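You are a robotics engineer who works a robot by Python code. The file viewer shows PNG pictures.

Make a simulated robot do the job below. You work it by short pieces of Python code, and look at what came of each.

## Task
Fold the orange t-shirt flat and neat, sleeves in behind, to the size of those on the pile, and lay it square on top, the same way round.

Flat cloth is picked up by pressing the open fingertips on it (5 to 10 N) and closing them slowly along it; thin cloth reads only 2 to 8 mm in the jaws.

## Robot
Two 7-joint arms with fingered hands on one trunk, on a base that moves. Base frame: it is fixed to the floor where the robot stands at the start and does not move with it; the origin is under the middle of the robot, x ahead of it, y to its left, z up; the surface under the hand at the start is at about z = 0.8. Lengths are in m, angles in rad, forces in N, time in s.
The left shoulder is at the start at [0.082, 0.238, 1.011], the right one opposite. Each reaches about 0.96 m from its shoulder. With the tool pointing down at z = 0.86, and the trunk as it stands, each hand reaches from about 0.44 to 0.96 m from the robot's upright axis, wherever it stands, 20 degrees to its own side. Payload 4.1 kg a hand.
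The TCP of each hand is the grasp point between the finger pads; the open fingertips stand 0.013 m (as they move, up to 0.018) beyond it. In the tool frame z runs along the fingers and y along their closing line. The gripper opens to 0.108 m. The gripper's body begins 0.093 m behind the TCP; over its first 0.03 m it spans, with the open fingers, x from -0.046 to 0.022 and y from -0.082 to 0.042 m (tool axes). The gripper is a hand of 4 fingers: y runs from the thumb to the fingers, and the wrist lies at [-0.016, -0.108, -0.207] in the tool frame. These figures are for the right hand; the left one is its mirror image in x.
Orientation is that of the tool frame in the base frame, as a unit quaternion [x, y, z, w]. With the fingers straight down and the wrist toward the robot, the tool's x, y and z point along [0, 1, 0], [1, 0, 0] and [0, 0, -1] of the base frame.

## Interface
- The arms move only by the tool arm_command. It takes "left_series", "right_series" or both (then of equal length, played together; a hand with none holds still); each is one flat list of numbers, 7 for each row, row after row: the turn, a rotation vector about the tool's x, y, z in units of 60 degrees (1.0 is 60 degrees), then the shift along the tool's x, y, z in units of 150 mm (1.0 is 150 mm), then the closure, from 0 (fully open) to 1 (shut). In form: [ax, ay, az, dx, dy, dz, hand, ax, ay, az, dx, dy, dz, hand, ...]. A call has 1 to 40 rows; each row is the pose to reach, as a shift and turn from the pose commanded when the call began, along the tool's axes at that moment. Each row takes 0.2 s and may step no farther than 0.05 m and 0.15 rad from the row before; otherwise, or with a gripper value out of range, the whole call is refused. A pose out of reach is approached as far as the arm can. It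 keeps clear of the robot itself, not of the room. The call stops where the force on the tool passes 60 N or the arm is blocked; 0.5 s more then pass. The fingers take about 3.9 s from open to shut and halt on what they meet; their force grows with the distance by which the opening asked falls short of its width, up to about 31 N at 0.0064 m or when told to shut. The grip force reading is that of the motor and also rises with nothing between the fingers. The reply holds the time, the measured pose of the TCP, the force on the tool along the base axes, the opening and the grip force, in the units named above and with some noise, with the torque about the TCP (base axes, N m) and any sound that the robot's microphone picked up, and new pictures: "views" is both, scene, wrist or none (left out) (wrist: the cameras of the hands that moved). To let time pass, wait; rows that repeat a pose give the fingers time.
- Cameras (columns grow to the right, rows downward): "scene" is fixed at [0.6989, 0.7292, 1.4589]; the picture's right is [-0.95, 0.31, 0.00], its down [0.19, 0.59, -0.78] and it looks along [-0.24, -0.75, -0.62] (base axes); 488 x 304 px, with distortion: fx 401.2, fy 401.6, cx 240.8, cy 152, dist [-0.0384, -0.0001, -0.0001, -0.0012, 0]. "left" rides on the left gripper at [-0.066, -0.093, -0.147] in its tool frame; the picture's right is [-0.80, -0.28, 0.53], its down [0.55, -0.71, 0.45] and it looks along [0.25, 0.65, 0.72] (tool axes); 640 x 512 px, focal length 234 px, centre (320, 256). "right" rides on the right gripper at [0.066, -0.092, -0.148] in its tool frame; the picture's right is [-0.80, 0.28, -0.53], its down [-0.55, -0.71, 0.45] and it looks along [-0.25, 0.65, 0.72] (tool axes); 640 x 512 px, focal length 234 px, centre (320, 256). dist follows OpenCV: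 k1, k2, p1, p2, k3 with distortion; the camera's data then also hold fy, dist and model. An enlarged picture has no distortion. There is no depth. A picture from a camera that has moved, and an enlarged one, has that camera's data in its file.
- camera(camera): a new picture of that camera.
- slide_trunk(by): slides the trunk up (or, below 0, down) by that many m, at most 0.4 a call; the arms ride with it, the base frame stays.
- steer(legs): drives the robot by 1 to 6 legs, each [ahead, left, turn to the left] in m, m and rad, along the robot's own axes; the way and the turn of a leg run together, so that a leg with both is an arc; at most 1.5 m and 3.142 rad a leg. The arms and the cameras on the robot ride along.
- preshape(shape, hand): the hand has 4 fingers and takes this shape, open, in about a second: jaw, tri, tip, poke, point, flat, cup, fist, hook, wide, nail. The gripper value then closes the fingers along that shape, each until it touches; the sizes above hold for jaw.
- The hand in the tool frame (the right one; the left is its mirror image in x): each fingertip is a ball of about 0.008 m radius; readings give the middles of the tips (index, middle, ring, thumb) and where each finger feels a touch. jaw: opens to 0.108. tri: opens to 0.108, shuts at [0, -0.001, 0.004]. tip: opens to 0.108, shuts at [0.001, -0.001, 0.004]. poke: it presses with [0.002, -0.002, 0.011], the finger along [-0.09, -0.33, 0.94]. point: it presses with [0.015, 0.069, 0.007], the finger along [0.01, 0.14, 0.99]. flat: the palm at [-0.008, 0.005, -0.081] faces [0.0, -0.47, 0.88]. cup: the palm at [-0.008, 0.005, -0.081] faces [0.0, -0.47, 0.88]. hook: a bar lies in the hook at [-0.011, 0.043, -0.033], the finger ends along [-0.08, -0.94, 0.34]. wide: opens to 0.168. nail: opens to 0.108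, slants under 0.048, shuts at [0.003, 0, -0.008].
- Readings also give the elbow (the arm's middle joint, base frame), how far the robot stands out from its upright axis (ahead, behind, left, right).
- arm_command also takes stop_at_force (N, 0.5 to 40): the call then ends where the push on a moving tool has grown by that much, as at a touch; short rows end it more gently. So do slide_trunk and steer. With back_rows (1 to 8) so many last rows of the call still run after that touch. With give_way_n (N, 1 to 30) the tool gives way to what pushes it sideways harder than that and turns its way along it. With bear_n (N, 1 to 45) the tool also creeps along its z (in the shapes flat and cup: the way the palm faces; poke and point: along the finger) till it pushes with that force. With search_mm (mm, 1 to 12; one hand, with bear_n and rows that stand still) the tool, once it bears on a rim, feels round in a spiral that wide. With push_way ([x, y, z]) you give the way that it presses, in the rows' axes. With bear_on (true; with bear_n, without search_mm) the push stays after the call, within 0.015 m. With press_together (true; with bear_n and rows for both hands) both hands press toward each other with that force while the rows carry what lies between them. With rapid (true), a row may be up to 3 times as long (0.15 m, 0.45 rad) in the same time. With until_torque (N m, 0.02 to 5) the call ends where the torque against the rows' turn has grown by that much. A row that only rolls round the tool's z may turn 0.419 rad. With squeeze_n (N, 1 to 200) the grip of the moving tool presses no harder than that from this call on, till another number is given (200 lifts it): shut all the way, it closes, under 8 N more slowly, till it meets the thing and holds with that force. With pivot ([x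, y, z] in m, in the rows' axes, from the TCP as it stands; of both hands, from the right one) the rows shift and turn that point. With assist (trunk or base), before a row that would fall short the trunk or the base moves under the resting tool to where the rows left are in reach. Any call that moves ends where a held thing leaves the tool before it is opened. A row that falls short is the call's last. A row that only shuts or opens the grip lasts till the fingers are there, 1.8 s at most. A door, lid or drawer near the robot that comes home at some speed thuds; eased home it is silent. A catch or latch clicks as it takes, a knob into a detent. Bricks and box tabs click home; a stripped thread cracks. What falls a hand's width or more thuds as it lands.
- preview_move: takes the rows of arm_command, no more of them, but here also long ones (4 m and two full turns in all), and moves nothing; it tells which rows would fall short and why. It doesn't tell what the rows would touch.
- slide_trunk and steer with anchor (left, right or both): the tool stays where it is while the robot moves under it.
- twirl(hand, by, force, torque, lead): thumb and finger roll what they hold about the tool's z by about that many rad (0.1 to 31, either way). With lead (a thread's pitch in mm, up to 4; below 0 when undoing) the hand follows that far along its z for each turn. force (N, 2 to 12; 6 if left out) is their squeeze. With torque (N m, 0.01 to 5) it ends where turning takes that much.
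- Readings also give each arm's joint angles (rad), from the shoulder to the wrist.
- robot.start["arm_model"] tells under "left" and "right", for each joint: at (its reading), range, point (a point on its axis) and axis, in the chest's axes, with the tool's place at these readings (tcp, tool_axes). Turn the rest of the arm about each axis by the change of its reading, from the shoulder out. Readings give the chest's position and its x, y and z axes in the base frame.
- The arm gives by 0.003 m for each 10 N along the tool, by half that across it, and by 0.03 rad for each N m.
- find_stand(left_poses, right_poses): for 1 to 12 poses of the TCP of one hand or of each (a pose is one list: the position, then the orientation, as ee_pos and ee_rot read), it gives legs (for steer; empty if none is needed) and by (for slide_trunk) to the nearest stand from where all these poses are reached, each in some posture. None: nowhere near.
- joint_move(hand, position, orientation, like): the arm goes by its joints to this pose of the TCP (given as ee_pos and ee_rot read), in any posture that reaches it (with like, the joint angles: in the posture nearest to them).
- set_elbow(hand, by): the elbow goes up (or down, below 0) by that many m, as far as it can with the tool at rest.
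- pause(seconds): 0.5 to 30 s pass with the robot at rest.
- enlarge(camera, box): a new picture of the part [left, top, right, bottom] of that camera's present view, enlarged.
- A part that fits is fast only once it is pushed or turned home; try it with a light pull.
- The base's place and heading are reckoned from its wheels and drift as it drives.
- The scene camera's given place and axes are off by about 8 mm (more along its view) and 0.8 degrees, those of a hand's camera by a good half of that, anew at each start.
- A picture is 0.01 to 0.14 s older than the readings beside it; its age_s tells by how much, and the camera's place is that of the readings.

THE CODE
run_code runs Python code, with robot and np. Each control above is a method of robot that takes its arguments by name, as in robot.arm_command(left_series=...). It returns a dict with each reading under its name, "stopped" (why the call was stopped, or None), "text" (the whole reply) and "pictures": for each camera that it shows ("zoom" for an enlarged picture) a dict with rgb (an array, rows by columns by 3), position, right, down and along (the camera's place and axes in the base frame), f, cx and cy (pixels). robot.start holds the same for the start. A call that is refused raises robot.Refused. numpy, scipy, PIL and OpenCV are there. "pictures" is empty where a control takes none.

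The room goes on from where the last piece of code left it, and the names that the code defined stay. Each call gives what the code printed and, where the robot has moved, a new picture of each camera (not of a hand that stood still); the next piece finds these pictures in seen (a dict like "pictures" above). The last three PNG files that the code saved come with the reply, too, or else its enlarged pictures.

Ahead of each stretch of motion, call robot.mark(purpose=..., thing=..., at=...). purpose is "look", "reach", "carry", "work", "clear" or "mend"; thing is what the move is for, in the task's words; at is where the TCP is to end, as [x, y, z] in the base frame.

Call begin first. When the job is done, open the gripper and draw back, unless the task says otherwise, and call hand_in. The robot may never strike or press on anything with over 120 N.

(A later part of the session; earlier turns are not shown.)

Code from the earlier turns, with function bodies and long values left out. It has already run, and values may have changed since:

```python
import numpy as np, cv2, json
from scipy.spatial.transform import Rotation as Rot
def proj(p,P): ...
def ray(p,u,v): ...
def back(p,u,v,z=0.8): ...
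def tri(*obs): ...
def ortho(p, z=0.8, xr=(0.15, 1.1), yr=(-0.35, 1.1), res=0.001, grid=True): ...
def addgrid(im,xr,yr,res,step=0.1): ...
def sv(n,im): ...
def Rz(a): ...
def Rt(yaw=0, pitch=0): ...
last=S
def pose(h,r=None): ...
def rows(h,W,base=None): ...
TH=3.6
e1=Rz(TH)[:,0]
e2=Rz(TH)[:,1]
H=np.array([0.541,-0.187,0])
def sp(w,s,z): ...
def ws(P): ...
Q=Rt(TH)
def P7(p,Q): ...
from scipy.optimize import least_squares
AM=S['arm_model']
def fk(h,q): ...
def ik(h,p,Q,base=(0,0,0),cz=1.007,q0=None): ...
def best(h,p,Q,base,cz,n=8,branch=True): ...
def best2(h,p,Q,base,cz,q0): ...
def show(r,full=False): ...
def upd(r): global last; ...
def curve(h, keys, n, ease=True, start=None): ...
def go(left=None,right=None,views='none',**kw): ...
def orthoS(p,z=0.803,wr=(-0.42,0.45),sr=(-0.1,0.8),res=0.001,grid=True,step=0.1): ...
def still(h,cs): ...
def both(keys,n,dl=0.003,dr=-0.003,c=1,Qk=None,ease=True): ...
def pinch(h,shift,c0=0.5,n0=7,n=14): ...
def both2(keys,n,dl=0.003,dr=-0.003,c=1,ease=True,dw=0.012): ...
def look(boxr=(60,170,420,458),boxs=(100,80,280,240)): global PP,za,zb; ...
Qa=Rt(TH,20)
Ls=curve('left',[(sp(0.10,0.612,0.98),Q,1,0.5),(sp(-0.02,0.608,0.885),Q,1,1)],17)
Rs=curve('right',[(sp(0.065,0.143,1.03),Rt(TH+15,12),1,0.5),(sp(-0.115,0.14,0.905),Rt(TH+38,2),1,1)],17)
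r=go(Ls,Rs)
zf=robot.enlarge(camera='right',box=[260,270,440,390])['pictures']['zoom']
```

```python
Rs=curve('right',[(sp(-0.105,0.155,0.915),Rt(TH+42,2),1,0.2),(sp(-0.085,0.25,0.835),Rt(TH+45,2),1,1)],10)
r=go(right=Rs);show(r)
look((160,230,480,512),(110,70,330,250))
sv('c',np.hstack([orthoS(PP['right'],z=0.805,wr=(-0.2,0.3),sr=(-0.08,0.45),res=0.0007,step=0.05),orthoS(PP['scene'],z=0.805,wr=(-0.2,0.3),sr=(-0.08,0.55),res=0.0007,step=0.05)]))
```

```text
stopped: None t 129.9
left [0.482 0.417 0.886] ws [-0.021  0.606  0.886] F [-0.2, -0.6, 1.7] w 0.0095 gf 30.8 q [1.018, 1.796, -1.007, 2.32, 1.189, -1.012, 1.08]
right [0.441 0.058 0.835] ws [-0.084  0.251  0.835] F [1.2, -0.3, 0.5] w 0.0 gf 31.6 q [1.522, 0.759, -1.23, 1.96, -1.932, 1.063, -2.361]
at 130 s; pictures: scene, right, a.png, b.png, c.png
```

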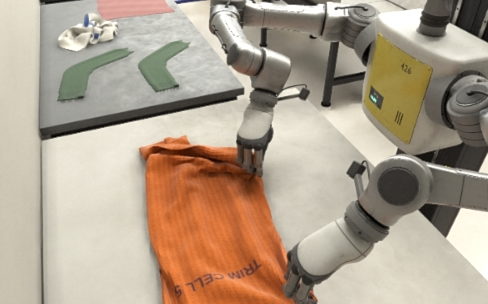

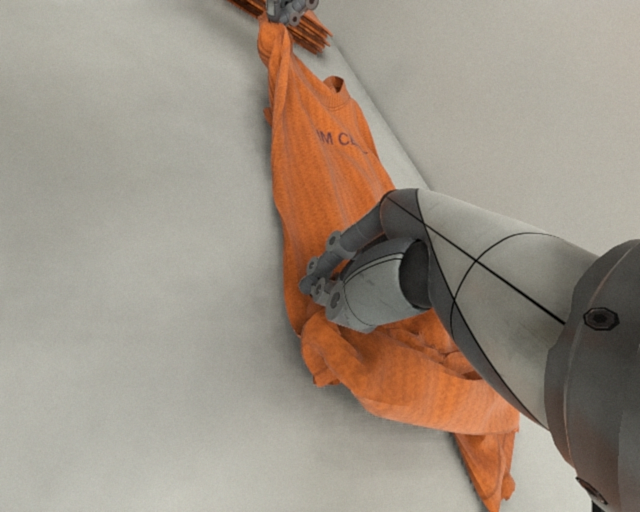

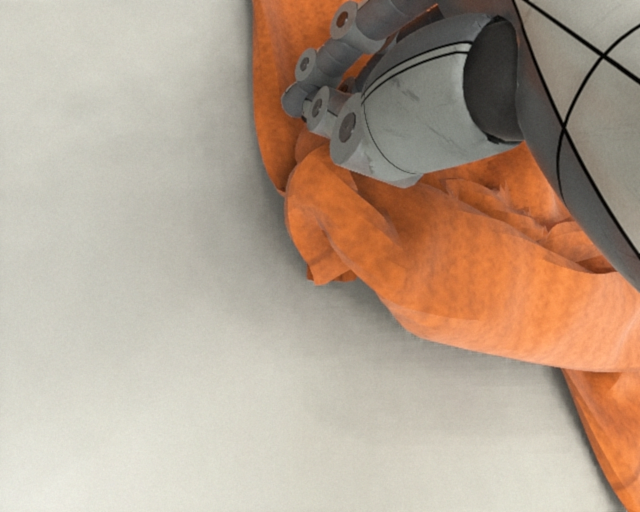

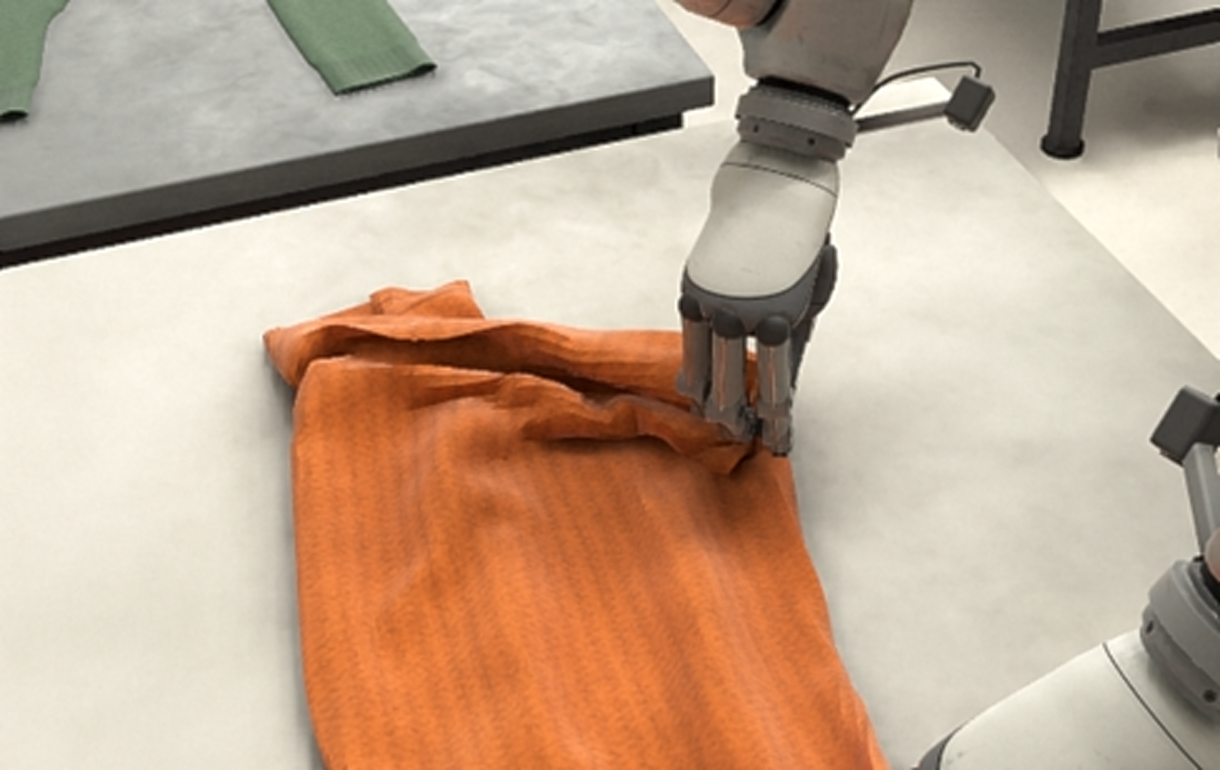

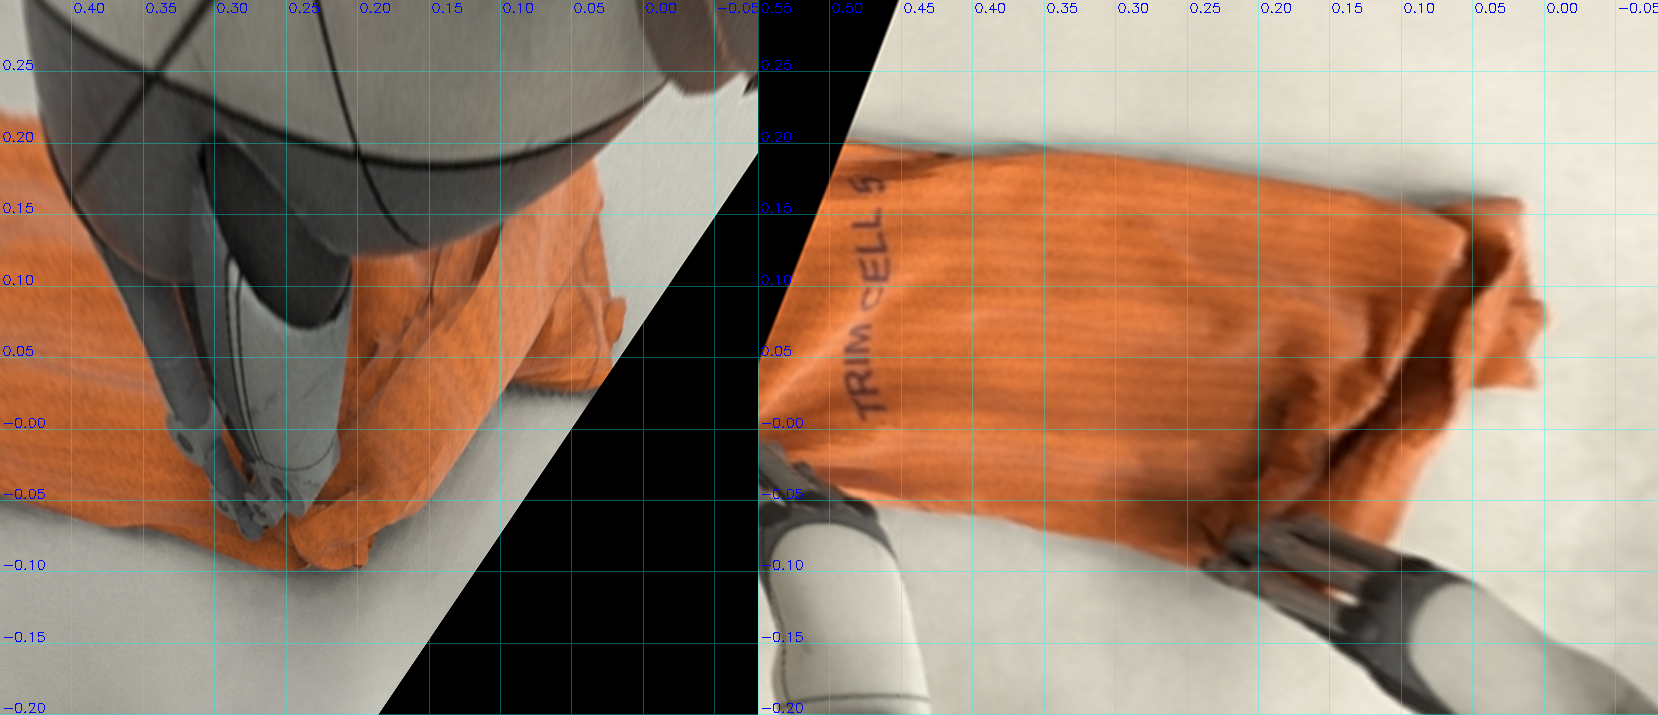

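```python
Rs=curve('right',[(sp(-0.085,0.25,0.842),Rt(TH+45,2),0.7,0.42),(sp(-0.08,0.235,0.885),Rt(TH+35,2),0.55,0.65),(sp(-0.03,0.10,0.91),Rt(TH+8,0),0.45,1)],16,ease=False)
r=go(right=Rs);show(r)
look((40,180,400,470),(110,90,310,250))
sv('c',np.hstack([orthoS(PP['right'],z=0.81,wr=(-0.2,0.3),sr=(-0.08,0.45),res=0.0007,step=0.05),orthoS(PP['scene'],z=0.81,wr=(-0.2,0.3),sr=(-0.08,0.55),res=0.0007,step=0.05)]))
```

```text
stopped: None t 135.2
left [0.482 0.417 0.886] ws [-0.021  0.607  0.886] F [-0.5, -0.5, 0.5] w 0.0095 gf 31.3 q [1.018, 1.796, -1.007, 2.32, 1.189, -1.011, 1.079]
right [ 0.504 -0.09   0.91 ] ws [-0.031  0.1    0.91 ] F [1.1, 1.0, -0.6] w 0.0577 gf 0.0 q [1.597, 1.044, -1.178, 1.963, -1.876, 1.342, -2.023]
at 135 s; pictures: scene, right, a.png, b.png, c.png
```

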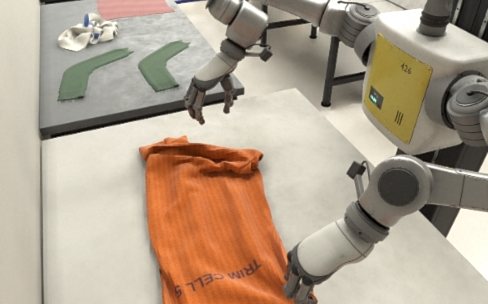

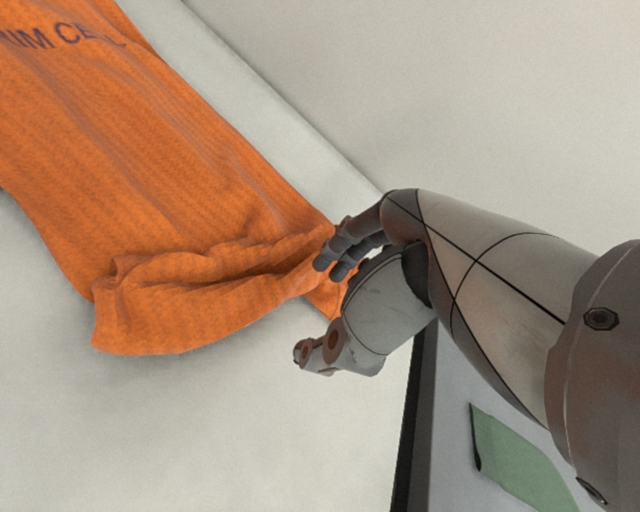

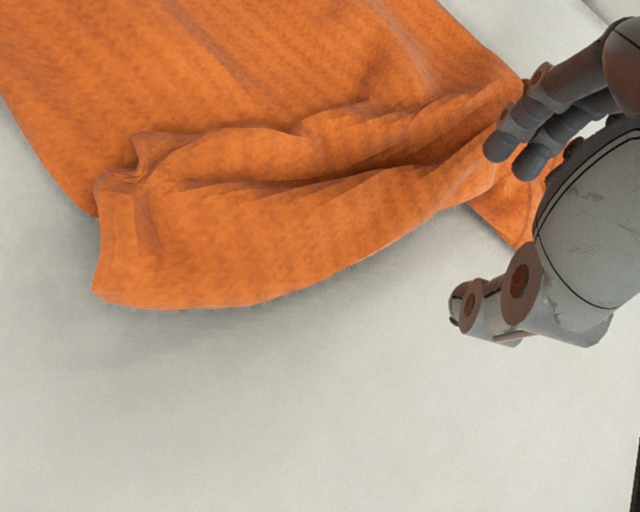

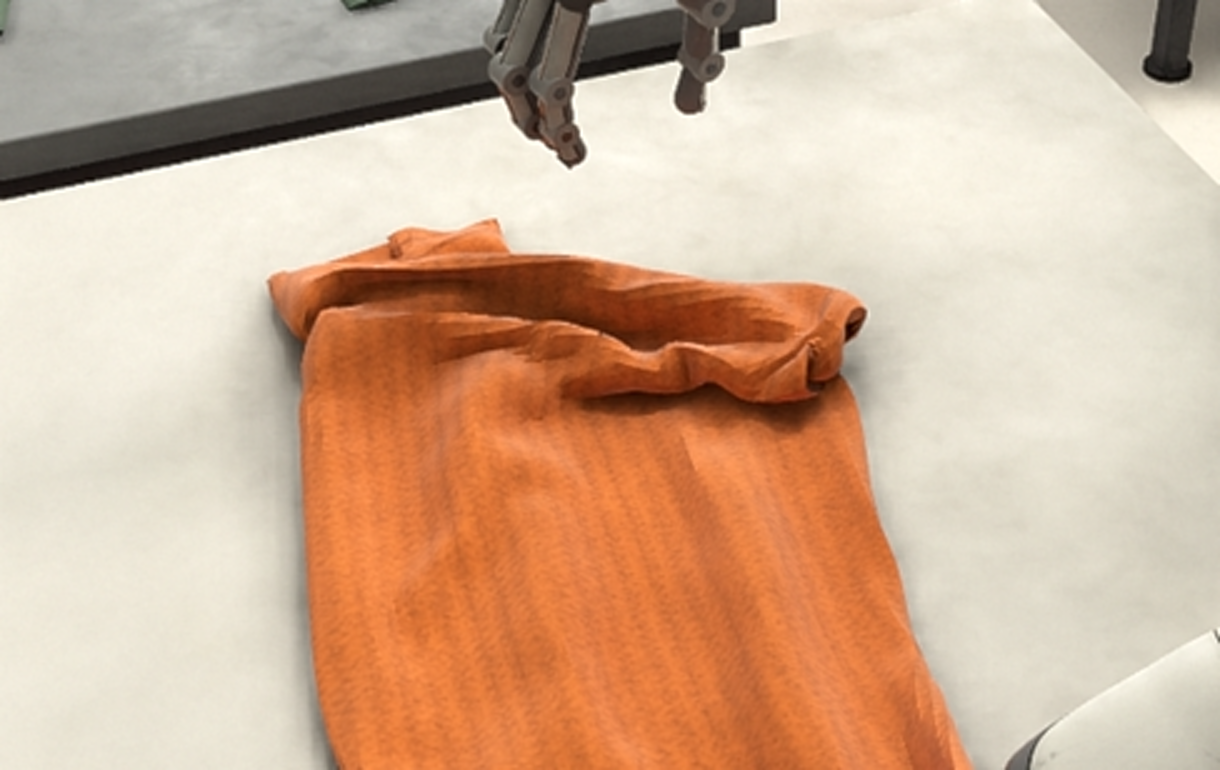

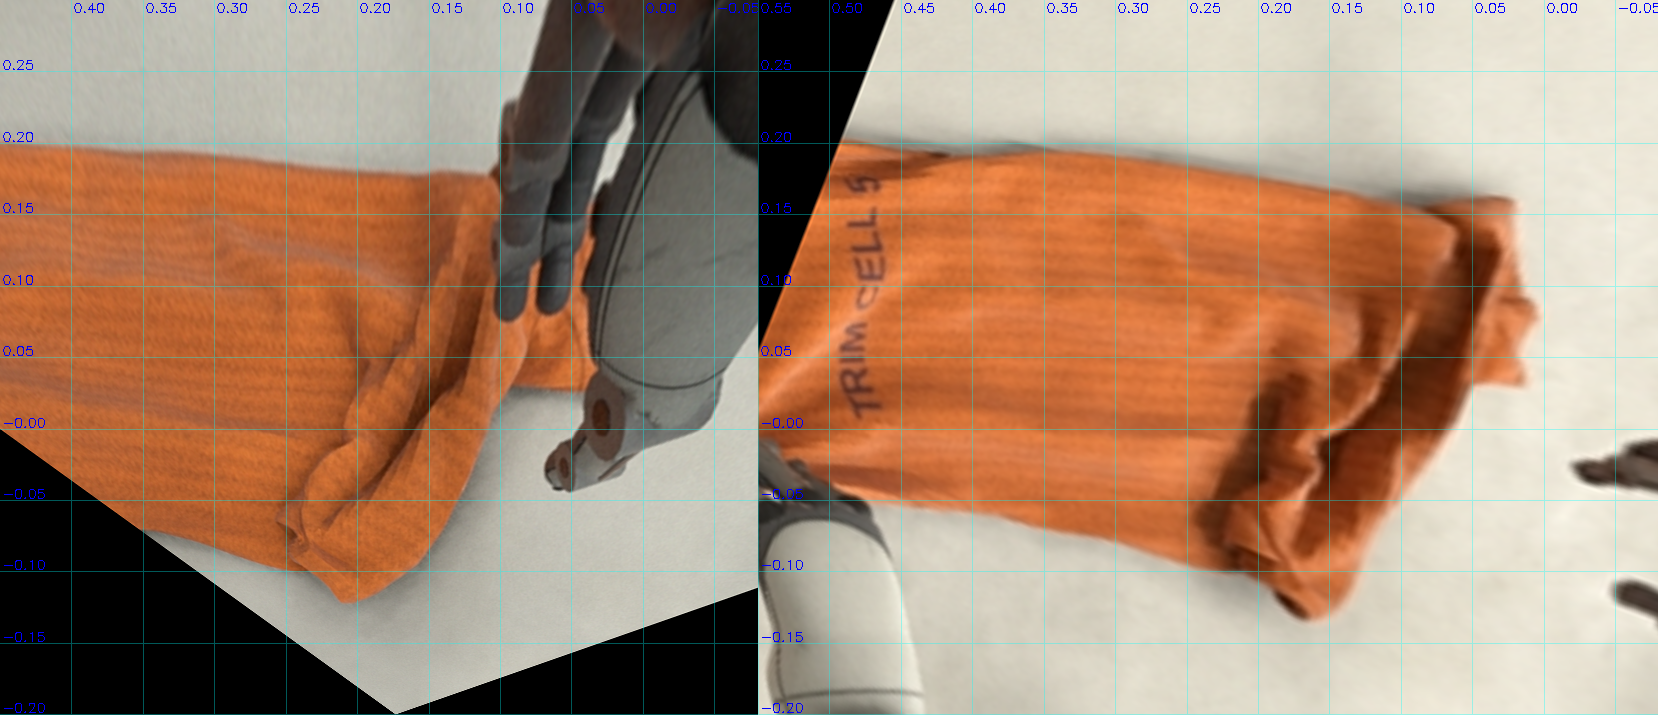

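```python
robot.mark(purpose='mend',thing='orange t-shirt, take it by the far shoulder and far hem corner to hang it straight',at=[float(x) for x in sp(0.17,0.62,0.815)])
Ls=curve('left',[(sp(-0.04,0.612,0.835),Q,1,0.18),(sp(-0.05,0.614,0.84),Q,0.68,0.48),(sp(-0.03,0.617,0.895),Q,0.55,0.66),(sp(0.15,0.62,0.885),Q,0.45,1)],22,ease=False)
r=go(left=Ls);show(r)
r=go(right=curve('right',[(sp(0.055,0.025,0.885),Q,0.5,1)],6));show(r)
PP={k:robot.camera(camera=k)['pictures'][k] for k in ('scene','left','right')}
za=robot.enlarge(camera='right',box=[170,190,410,400])['pictures']['zoom'];zl=robot.enlarge(camera='left',box=[270,200,550,470])['pictures']['zoom']
sv('a',np.hstack([zl['rgb'],za['rgb']]))
sv('c',np.hstack([orthoS(PP['left'],z=0.81,wr=(-0.05,0.3),sr=(0.4,0.75),res=0.0005,step=0.05),orthoS(PP['right'],z=0.807,wr=(-0.1,0.25),sr=(-0.05,0.3),res=0.0005,step=0.05)]))
```

```text
stopped: None t 140.1
left [0.652 0.441 0.884] ws [0.15  0.62  0.884] F [-0.5, 1.0, 1.3] w 0.0582 gf 0.1 q [1.218, 1.389, -1.101, 1.724, 1.246, -1.089, 0.78]
right [ 0.505 -0.09   0.908] ws [-0.03   0.1    0.908] F [0.5, 0.4, -0.2] w 0.0577 gf 0.1 q [1.599, 1.042, -1.178, 1.963, -1.876, 1.344, -2.021]
stopped: None t 141.9
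left [0.652 0.441 0.885] ws [0.15  0.62  0.885] F [-0.6, -0.4, 1.3] w 0.0582 gf 0.0 q [1.218, 1.393, -1.101, 1.728, 1.239, -1.086, 0.785]
right [ 0.594 -0.159  0.885] ws [0.055 0.025 0.885] F [-0.2, 1.5, -0.7] w 0.054 gf 0.1 q [1.52, 1.073, -1.208, 1.714, -1.906, 1.265, -2.169]
at 142 s; pictures: scene, right, left, a.png, c.png
```

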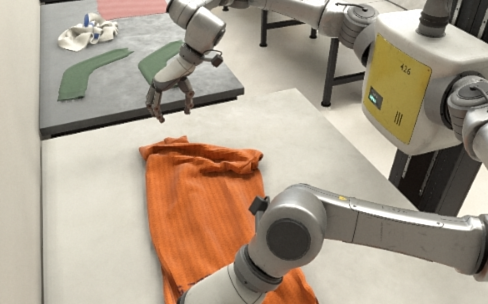

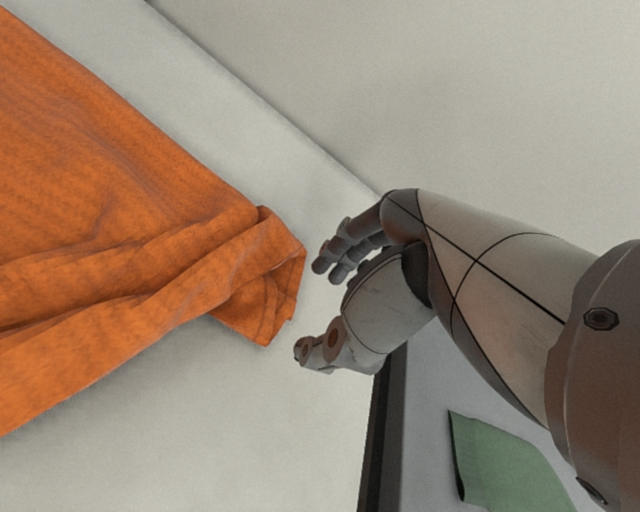

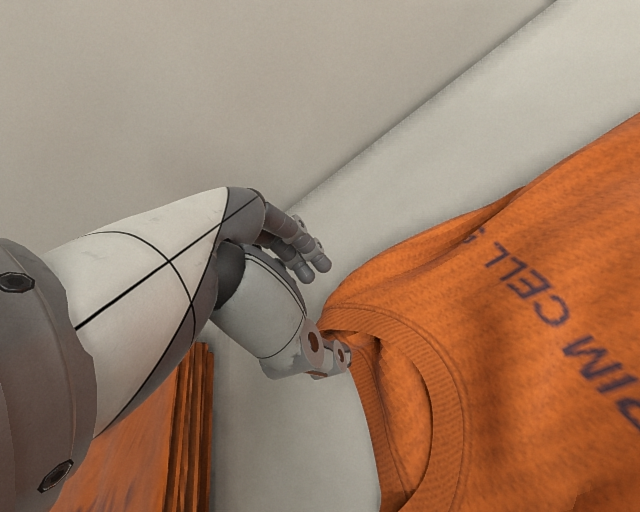

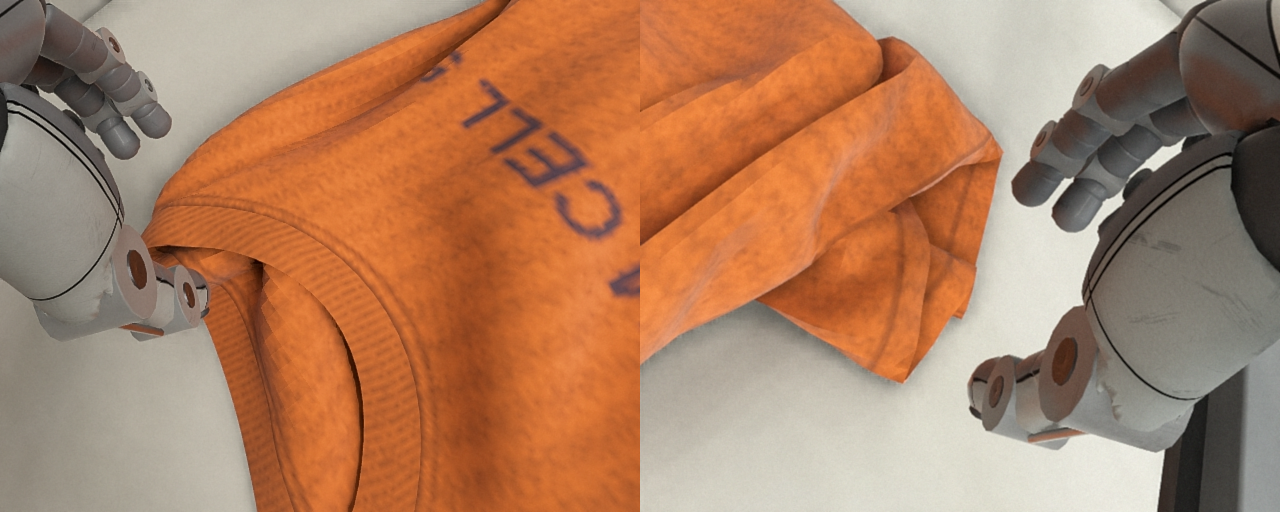

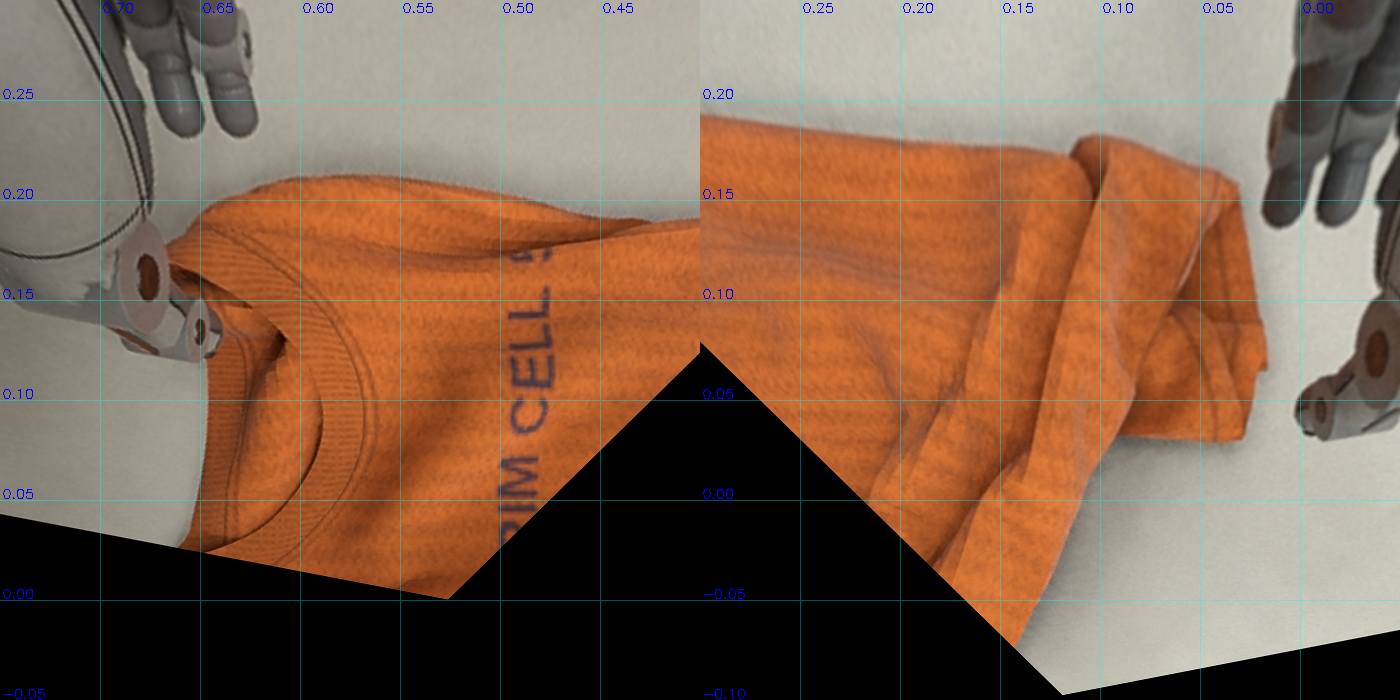

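```python
def track(h,poses,base,cz,q0,pr=True):
    q=np.array(q0,float);out=[]
    rg=np.array(AM[h]['range'])
    Rb=Rz(base[2]); c=np.array([base[0],base[1],cz])+Rb@np.array([0.008,0.002,-0.005])
    for p,Qq in poses:
        pl=Rb.T@(p-c); Ql=Rb.T@Qq; qp=q.copy()
        def f(q):
            a,B,_=fk(h,q); mg=np.minimum(q-rg[:,0],rg[:,1]-q)
            return np.r_[(a-pl)*30,Rot.from_matrix(Ql.T@B).as_rotvec()*6,0.25*np.maximum(0,0.4-mg),0.05*(q-qp)]
        s=least_squares(f,np.clip(q,rg[:,0]+1e-4,rg[:,1]-1e-4),bounds=(rg[:,0],rg[:,1]),max_nfev=60);q=s.x
        el=(fk(h,q)[2]@Rb.T+c)[3]
        if pr: print('  ',h[0],ws(p),q,'err',round(np.linalg.norm(s.fun[:6]),2),'el',el)
    return q
qL=last['left_joint angles'];qR=last['right_joint angles']
QL=Rt(TH-25);QR=Rt(TH+12)
QLh=Rt(TH-25,20);QRh=Rt(TH+20,20)
for base,cz in [((-0.04,0.3,0),1.26)]:
    q1=track('left',[(sp(0.1,0.62,0.885),Q),(sp(-0.05,0.61,0.815),QL),(sp(-0.08,0.6,1.15),QLh),(sp(-0.13,0.70,1.49),QLh),(sp(-0.13,0.55,1.34),QLh),(sp(-0.13,0.38,1.17),QLh),(sp(-0.13,0.2,1.0),QL),(sp(-0.13,0.05,0.83),QL)],base,cz,qL)
    q2=track('right',[(sp(0.08,0.33,0.885),Q),(sp(0.195,0.61,0.815),QR),(sp(0.17,0.6,1.15),QRh),(sp(0.12,0.70,1.49),QRh),(sp(0.12,0.55,1.34),QRh),(sp(0.12,0.38,1.17),Rt(TH+5,10)),(sp(0.12,0.2,1.0),Q),(sp(0.12,0.05,0.83),Q)],base,cz,qR)
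```

```text
l [0.1   0.62  0.885] [ 0.909  0.798 -1.276  1.952  0.442 -1.349  1.506] err 0.0 el [0.334 0.748 1.113]
   l [-0.05   0.61   0.815] [ 0.709  0.903 -1.468  2.199  0.135 -1.139  1.368] err 0.0 el [0.269 0.795 1.079]
   l [-0.08  0.6   1.15] [ 2.279  1.223 -2.566  2.513 -0.1   -0.595  2.339] err 1.63 el [0.253 0.769 1.511]
   l [-0.13  0.7   1.49] [ 2.605  1.703 -1.449  2.359  1.912 -1.255  0.989] err 0.0 el [0.09  0.858 1.485]
   l [-0.13  0.55  1.34] [ 2.967  1.137 -2.18   2.513  1.593 -0.711  1.548] err 1.19 el [0.102 0.702 1.633]
   l [-0.13  0.38  1.17] [ 2.625  0.423 -2.146  2.513  0.643 -0.992  2.732] err 0.02 el [0.247 0.451 1.612]
   l [-0.13  0.2   1.  ] [ 2.228 -0.062 -1.937  1.82   1.111 -0.873  2.27 ] err 0.0 el [0.333 0.313 1.436]
   l [-0.13  0.05  0.83] [ 1.393 -0.401 -1.771  1.076  0.66  -1.031  1.792] err 1.17 el [0.323 0.292 1.142]
   r [0.08  0.33  0.885] [ 1.154  0.915 -1.331  1.737 -2.376  1.06  -1.916] err 0.0 el [ 0.359 -0.16   1.205]
   r [0.195 0.61  0.815] [ 1.242  0.083 -1.243  0.686 -2.322  0.822 -2.369] err 0.0 el [0.406 0.14  1.134]
   r [0.17 0.6  1.15] [ 1.515  0.505 -1.064  1.48  -2.355  1.129 -2.184] err 0.0 el [0.436 0.017 1.285]
   r [0.12 0.7  1.49] [ 2.099  0.276 -0.795  0.816 -2.064  1.394 -2.547] err 0.0 el [0.371 0.163 1.481]
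   r [0.12 0.55 1.34] [ 1.689  0.652 -0.831  1.529 -2.097  1.379 -2.349] err 0.0 el [ 0.418 -0.018  1.374]
   r [0.12 0.38 1.17] [ 1.378  0.925 -0.905  1.765 -2.148  1.386 -2.201] err 0.0 el [ 0.378 -0.141  1.292]
   r [0.12 0.2  1.  ] [ 1.038  1.143 -0.959  1.621 -2.068  1.073 -2.444] err 0.0 el [ 0.298 -0.229  1.227]
   r [0.12 0.05 0.83] [ 0.971  1.173 -1.409  1.197 -1.706  0.441 -2.846] err 0.01 el [ 0.278 -0.241  1.204]
at 142 s; pictures: none, as the robot has not moved
```

```python
def hangpath(h,w0,w1,yaw0,yaw1):
    return [(sp(w0,0.61,0.87),Rt(TH+yaw0)),(sp(w0,0.61,0.815),Rt(TH+yaw0)),(sp(w0,0.55,1.0),Rt(TH+yaw0,5)),(sp(w1,0.58,1.25),Rt(TH+yaw0,15)),(sp(w1,0.68,1.49),Rt(TH+yaw0,20)),(sp(w1,0.52,1.33),Rt(TH+yaw0,20)),(sp(w1,0.36,1.17),Rt(TH+(yaw0+yaw1)/2,12)),(sp(w1,0.2,1.0),Rt(TH+yaw1,5)),(sp(w1,0.02,0.83),Rt(TH+yaw1))]
for base,cz in [((-0.08,0.15,25),1.24),((-0.09,0.13,32),1.24)]:
    print(base)
    q1=track('left',hangpath('left',-0.055,-0.085,-10,-20),base,cz,qL)
    q2=track('right',hangpath('right',0.195,0.165,10,0),base,cz,qR)
```

```text
(-0.08, 0.15, 25)
   l [-0.055  0.61   0.87 ] [ 0.956  0.697 -1.322  2.004  0.514 -1.127  1.085] err 0.0 el [0.104 0.69  1.087]
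   l [-0.055  0.61   0.815] [ 0.881  0.654 -1.36   1.901  0.421 -1.045  1.079] err 0.0 el [0.094 0.678 1.056]
   l [-0.055  0.55   1.   ] [ 1.105  0.634 -1.193  2.18   0.601 -1.381  1.175] err 0.0 el [0.152 0.673 1.128]
   l [-0.085  0.58   1.25 ] [ 1.358  0.766 -0.744  2.336  1.002 -1.61   1.14 ] err 0.0 el [0.155 0.696 1.25 ]
   l [-0.085  0.68   1.49 ] [ 1.696  0.951 -0.518  1.891  1.402 -1.616  0.785] err 0.0 el [0.107 0.703 1.389]
   l [-0.085  0.52   1.33 ] [ 1.599  0.708 -0.785  2.269  1.049 -1.622  1.263] err 0.0 el [0.185 0.658 1.329]
   l [-0.085  0.36   1.17 ] [ 1.558  0.314 -1.127  2.172  0.793 -1.614  1.45 ] err 0.0 el [0.266 0.541 1.259]
   l [-0.085  0.2    1.   ] [ 1.592 -0.076 -1.485  1.746  0.699 -1.326  1.577] err 0.0 el [0.29  0.398 1.218]
   l [-0.085  0.02   0.83 ] [ 1.405 -0.401 -1.754  1.215  0.549 -0.849  1.667] err 2.22 el [0.254 0.295 1.126]
   r [0.195 0.61  0.87 ] [ 1.333  0.407 -1.326  0.776 -2.203  0.979 -2.104] err 0.0 el [0.46  0.106 1.176]
   r [0.195 0.61  0.815] [ 1.273  0.329 -1.332  0.642 -2.231  0.883 -2.128] err 0.0 el [0.445 0.122 1.145]
   r [0.195 0.55  1.   ] [ 1.442  0.706 -1.31   1.206 -2.199  1.144 -1.998] err 0.0 el [0.488 0.015 1.254]
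   r [0.165 0.58  1.25 ] [ 1.771  0.763 -1.22   1.277 -2.124  1.388 -2.039] err 0.0 el [0.466 0.023 1.382]
   r [0.165 0.68  1.49 ] [ 2.183  0.248 -0.653  0.138 -2.529  1.323 -2.645] err 0.09 el [0.323 0.204 1.487]
   r [0.165 0.52  1.33 ] [ 1.619  0.823 -0.772  1.404 -2.349  1.615 -2.245] err 0.0 el [ 0.479 -0.015  1.346]
   r [0.165 0.36  1.17 ] [ 1.238  1.158 -0.75   1.723 -2.239  1.506 -2.141] err 0.0 el [ 0.46  -0.169  1.269]
   r [0.165 0.2   1.   ] [ 0.838  1.417 -0.802  1.738 -2.192  1.122 -2.125] err 0.0 el [ 0.391 -0.28   1.236]
   r [0.165 0.02  0.83 ] [ 0.483  1.455 -0.89   1.348 -1.948  0.561 -2.514] err 0.0 el [ 0.343 -0.322  1.197]
(-0.09, 0.13, 32)
   l [-0.055  0.61   0.87 ] [ 1.039  0.573 -1.35   1.864  0.593 -1.055  0.984] err 0.0 el [0.076 0.66  1.092]
   l [-0.055  0.61   0.815] [ 0.965  0.53  -1.387  1.764  0.508 -0.975  0.975] err 0.0 el [0.069 0.646 1.061]
   l [-0.055  0.55   1.   ] [ 1.197  0.54  -1.247  2.048  0.657 -1.266  1.109] err 0.0 el [0.116 0.652 1.146]
   l [-0.085  0.58   1.25 ] [ 1.451  0.717 -0.865  2.211  1.013 -1.439  1.078] err 0.0 el [0.101 0.683 1.274]
   l [-0.085  0.68   1.49 ] [ 1.741  0.832 -0.585  1.76   1.389 -1.521  0.684] err 0.0 el [0.069 0.676 1.394]
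   l [-0.085  0.52   1.33 ] [ 1.585  0.572 -0.771  2.151  1.005 -1.571  1.133] err 0.0 el [0.148 0.636 1.31 ]
   l [-0.085  0.36   1.17 ] [ 1.534  0.209 -1.09   2.072  0.771 -1.559  1.31 ] err 0.0 el [0.221 0.529 1.24 ]
   l [-0.085  0.2    1.   ] [ 1.655 -0.142 -1.5    1.674  0.736 -1.213  1.522] err 0.0 el [0.251 0.39  1.232]
   l [-0.085  0.02   0.83 ] [ 1.36  -0.401 -1.753  1.259  0.468 -0.78   1.62 ] err 2.86 el [0.219 0.317 1.113]
   r [0.195 0.61  0.87 ] [ 1.297  0.546 -1.326  0.845 -2.204  0.995 -2.052] err 0.0 el [0.473 0.101 1.18 ]
   r [0.195 0.61  0.815] [ 1.238  0.472 -1.333  0.723 -2.235  0.903 -2.065] err 0.0 el [0.46  0.116 1.148]
   r [0.195 0.55  1.   ] [ 1.405  0.84  -1.308  1.255 -2.198  1.156 -1.963] err 0.0 el [0.498 0.013 1.257]
   r [0.165 0.58  1.25 ] [ 1.74   0.89  -1.226  1.32  -2.133  1.415 -2.021] err 0.0 el [0.476 0.022 1.38 ]
   r [0.165 0.68  1.49 ] [ 2.121  0.385 -0.784  0.264 -2.472  1.394 -2.597] err 0.02 el [0.348 0.197 1.481]
   r [0.165 0.52  1.33 ] [ 1.614  0.97  -0.833  1.437 -2.305  1.611 -2.204] err 0.0 el [ 0.485 -0.019  1.356]
   r [0.165 0.36  1.17 ] [ 1.244  1.331 -0.836  1.753 -2.176  1.451 -2.07 ] err 0.0 el [ 0.462 -0.175  1.296]
   r [0.165 0.2   1.   ] [ 0.87   1.595 -0.961  1.771 -2.141  1.016 -2.009] err 0.0 el [ 0.4   -0.275  1.283]
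   r [0.165 0.02  0.83 ] [ 0.53   1.607 -1.139  1.385 -1.904  0.41  -2.345] err 0.0 el [ 0.372 -0.306  1.246]
at 142 s; pictures: none, as the robot has not moved
```

```python
def leg_to(x,y,deg):
    bx,by,bh=last['robot x, y, heading']; d=np.radians(deg)-bh
    v=Rz(-np.degrees(bh+d/2))[:2,:2]@np.array([x-bx,y-by]); k=np.sinc(d/2/np.pi)
    return [float(v[0]/k),float(v[1]/k),float(d)]
robot.mark(purpose='mend',thing='orange t-shirt, take it by both shoulders to hang it straight',at=[float(x) for x in sp(0.195,0.61,0.815)])
lg=leg_to(-0.085,0.15,25);print(lg)
r=upd(robot.steer(legs=[lg],anchor='both'));show(r);print(r['robot x, y, heading'],r['left_elbow'],r['right_elbow'])
QL=Rt(TH-10);QR=Rt(TH+10)
Ls=curve('left',[(sp(-0.045,0.612,0.885),QL,0.5,0.5),(sp(-0.045,0.612,0.875),QL,0.5,1)],18)
Rs=curve('right',[(sp(0.17,0.3,0.9),Rt(TH+5),0.55,0.5),(sp(0.19,0.605,0.875),QR,0.58,1)],18)
print(robot.preview_move(left_series=rows('left',Ls),right_series=rows('right',Rs))['text'])
```

```text
[0.0171091698416117, 0.15179985764730933, 0.4353323129985824]
stopped: None t 146.2
left [0.657 0.428 0.885] ws [0.154 0.607 0.885] F [-1.0, 0.8, 0.3] w 0.0582 gf 0.1 q [1.557, 0.48, -1.216, 1.318, 1.121, -1.183, 0.857]
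right [ 0.588 -0.171  0.885] ws [0.047 0.013 0.885] F [-0.6, 0.8, -0.1] w 0.054 gf 0.0 q [1.204, 2.063, -1.314, 1.857, -1.571, 0.859, -2.566]
[-0.089, 0.1546, 0.417] [0.24, 0.59, 1.044] [0.202, -0.368, 1.154]
every row is in reach
left fingertips at the last pose, as now bent (base frame): [[0.493, 0.409, 0.871], [0.495, 0.428, 0.871], [0.498, 0.446, 0.874], [0.421, 0.43, 0.872]]
right fingertips at the last pose, as now bent (base frame): [[0.723, 0.447, 0.87], [0.728, 0.429, 0.871], [0.734, 0.411, 0.875], [0.658, 0.419, 0.872]]
at 146 s; pictures: scene, right, left
```

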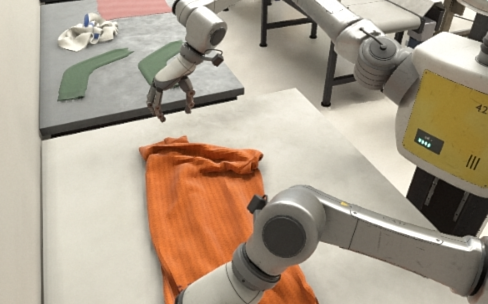

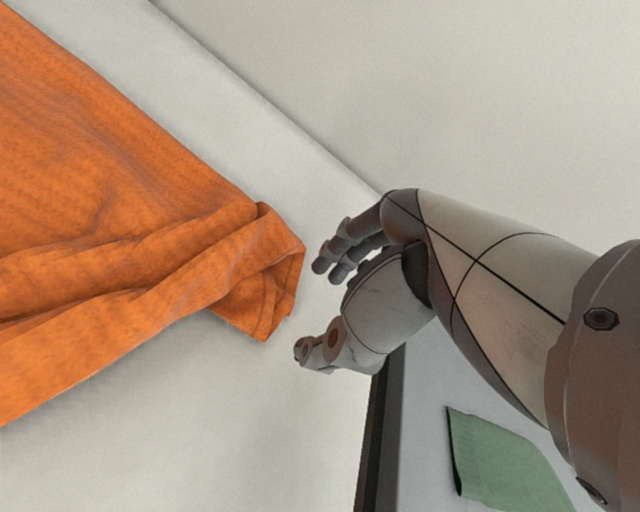

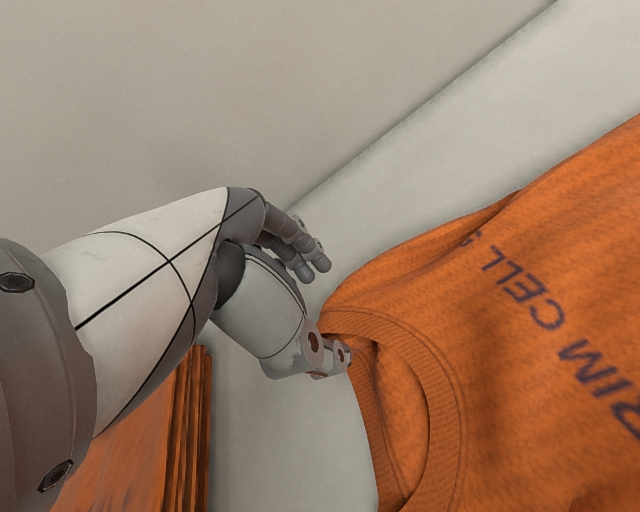

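```python
H0=H.copy();TH0=TH
def setframe(Hn,THn):
    global H,TH,e1,e2,Q
    H=np.array(Hn,float);TH=THn;e1=Rz(TH)[:,0];e2=Rz(TH)[:,1];Q=Rt(TH)
def sceneinframe(p):
    # express the fixed camera in the drifted frame
    Rm=Rz(TH-TH0);q=dict(p);q['position']=H+Rm@(p['position']-H0)
    for k in ('right','down','along'): q[k]=Rm@p[k]
    return q
def shift(a,b):
    ga=cv2.GaussianBlur((a[...,0].astype(np.float32)-a[...,2]),(0,0),1.5);gb=cv2.GaussianBlur((b[...,0].astype(np.float32)-b[...,2]),(0,0),1.5)
    m=40;res=cv2.matchTemplate(gb,ga[m:-m,m:-m],cv2.TM_CCOEFF_NORMED);_,v,_,loc=cv2.minMaxLoc(res)
    return -(loc[1]-m),-(loc[0]-m),v
new=dict(seen);A=[];B=[]
for k,wr,sr,z in (('left',(0.05,0.25),(0.42,0.63),0.815),('right',(-0.06,0.2),(0.035,0.22),0.82)):
    a=orthoS(PP[k],z,wr,sr,0.0005,False);b=orthoS(new[k],z,wr,sr,0.0005,False)
    dw,ds,v=shift(a,b);print(k,dw*0.0005,ds*0.0005,v)
    c=np.array([np.mean(wr),np.mean(sr)]);A.append(c);B.append(c+np.array([dw,ds])*0.0005)
A=np.array(A);B=np.array(B)
da=np.degrees(np.arctan2(*(B[0]-B[1])[::-1])-np.arctan2(*(A[0]-A[1])[::-1]))
cB=sp(*B.mean(0),0);cA=A.mean(0)
setframe(cB-Rz(TH+da)@np.r_[cA,0],TH+da);print(H,TH)
QL=Rt(TH-10);QR=Rt(TH+10)
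Ls=curve('left',[(sp(-0.045,0.612,0.885),QL,0.5,0.5),(sp(-0.045,0.612,0.875),QL,0.5,1)],18)
Rs=curve('right',[(sp(0.17,0.3,0.9),Rt(TH+5),0.55,0.5),(sp(0.19,0.605,0.875),QR,0.58,1)],18)
r=go(Ls,Rs);show(r)
def snap():
    global PP
    PP={k:robot.camera(camera=k)['pictures'][k] for k in ('scene','left','right')};PP['scene']=sceneinframe(PP['scene'])
snap()
sv('c',np.hstack([orthoS(PP['left'],z=0.812,wr=(-0.15,0.3),sr=(0.4,0.75),res=0.0006,step=0.05),orthoS(PP['right'],z=0.812,wr=(-0.15,0.3),sr=(0.4,0.75),res=0.0006,step=0.05)]))
```

```text
left 0.001 -0.0095 0.9901532530784607
right -0.003 -0.008 0.9958975315093994
[ 0.537 -0.195  0.   ] 3.0030814706733224
stopped: None t 150.3
left [0.46  0.415 0.876] ws [-0.045  0.613  0.876] F [0.2, 0.0, 1.3] w 0.0535 gf 0.0 q [1.396, 0.857, -1.154, 2.155, 1.045, -1.306, 1.107]
right [0.695 0.42  0.875] ws [0.19  0.606 0.875] F [0.1, 0.3, -0.1] w 0.0448 gf 0.1 q [1.614, 0.574, -1.234, 0.934, -2.014, 1.276, -2.217]
at 150 s; pictures: scene, right, left, c.png
```

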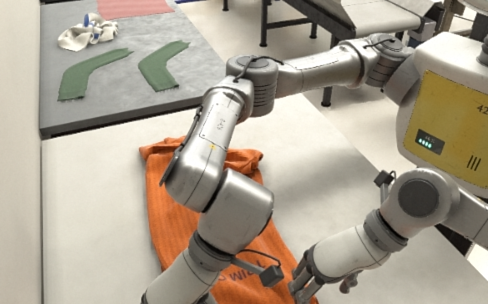

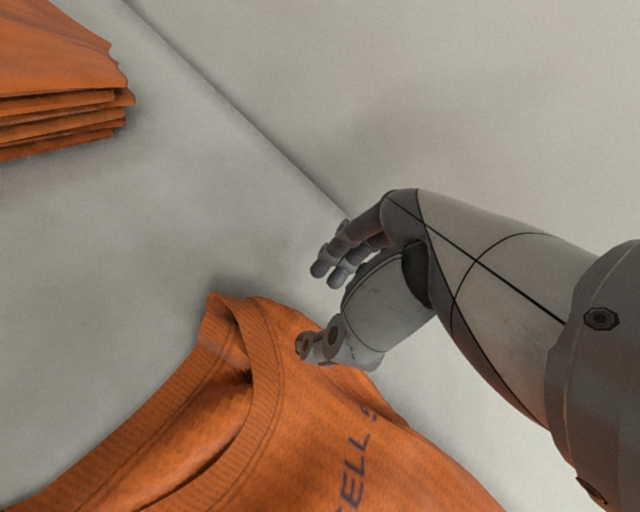

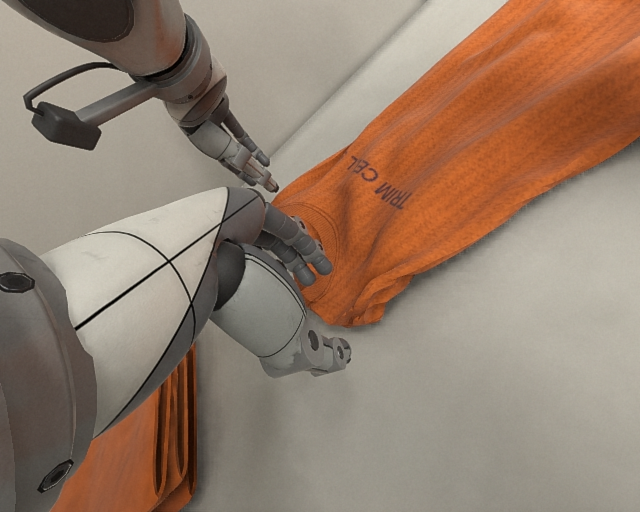

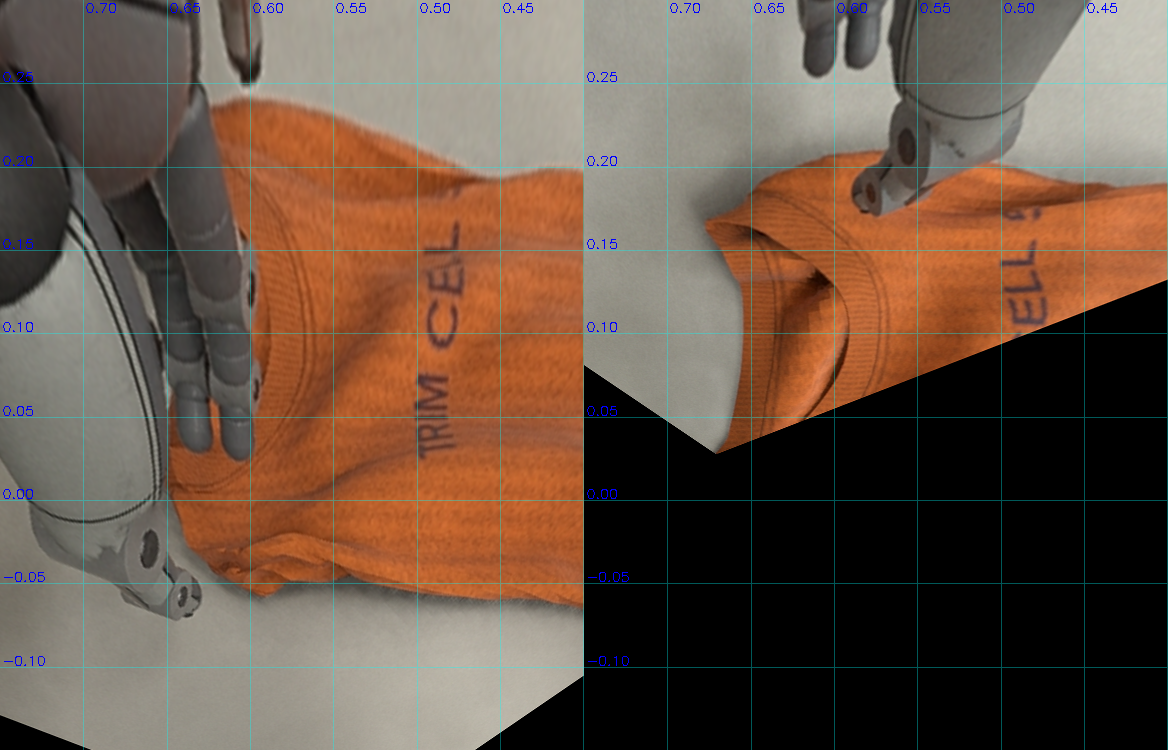

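```python
r=go(curve('left',[(sp(-0.028,0.61,0.845),Rt(TH-10,4),0.5,0.55),(sp(-0.028,0.61,0.822),Rt(TH-10,4),0.5,1)],5),curve('right',[(sp(0.186,0.614,0.845),Rt(TH+10,-3),0.55,0.55),(sp(0.186,0.614,0.822),Rt(TH+10,-3),0.55,1)],5));show(r)
if r['stopped'] is None:
    r=go(pinch('left',np.zeros(3),c0=0.5,n0=7,n=11),pinch('right',np.zeros(3),c0=0.55,n0=7,n=11),bear_n=7,squeeze_n=16);show(r);print(r['left_fingertips'],r['right_fingertips'])
a=robot.enlarge(camera='left',box=[260,220,420,380])['pictures']['zoom']['rgb']
b=robot.enlarge(camera='right',box=[230,220,390,380])['pictures']['zoom']['rgb']
sv('b',np.hstack([a,b]))
```

```text
stopped: None t 152.1
left [0.477 0.412 0.821] ws [-0.028  0.609  0.821] F [-1.8, 0.7, 0.5] w 0.0535 gf 0.0 q [1.278, 0.81, -1.208, 2.124, 0.834, -1.225, 1.121]
right [0.691 0.428 0.822] ws [0.187 0.614 0.822] F [0.9, -0.2, 0.4] w 0.0468 gf 0.0 q [1.56, 0.522, -1.251, 0.876, -2.012, 1.236, -2.224]
stopped: None t 158.2
left [0.478 0.412 0.813] ws [-0.027  0.609  0.813] F [1.3, 1.4, 8.1] w 0.0104 gf 15.9 q [1.257, 0.803, -1.211, 2.115, 0.806, -1.215, 1.121]
right [0.689 0.428 0.815] ws [0.185 0.614 0.815] F [-2.4, -0.2, 8.6] w 0.0064 gf 15.8 q [1.548, 0.518, -1.255, 0.876, -2.016, 1.225, -2.217]
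[[-0.008, 0.0119, 0.004], [0.0097, 0.0123, 0.0028], [0.028, 0.0088, 0.0005], [-0.0012, -0.0039, -0.0001]] [[0.0092, 0.0085, 0.0036], [-0.0101, 0.0104, 0.0024], [-0.0284, 0.0078, 0.001], [0.0015, -0.0066, 0.0027]]
at 158 s; pictures: scene, right, left, b.png
```

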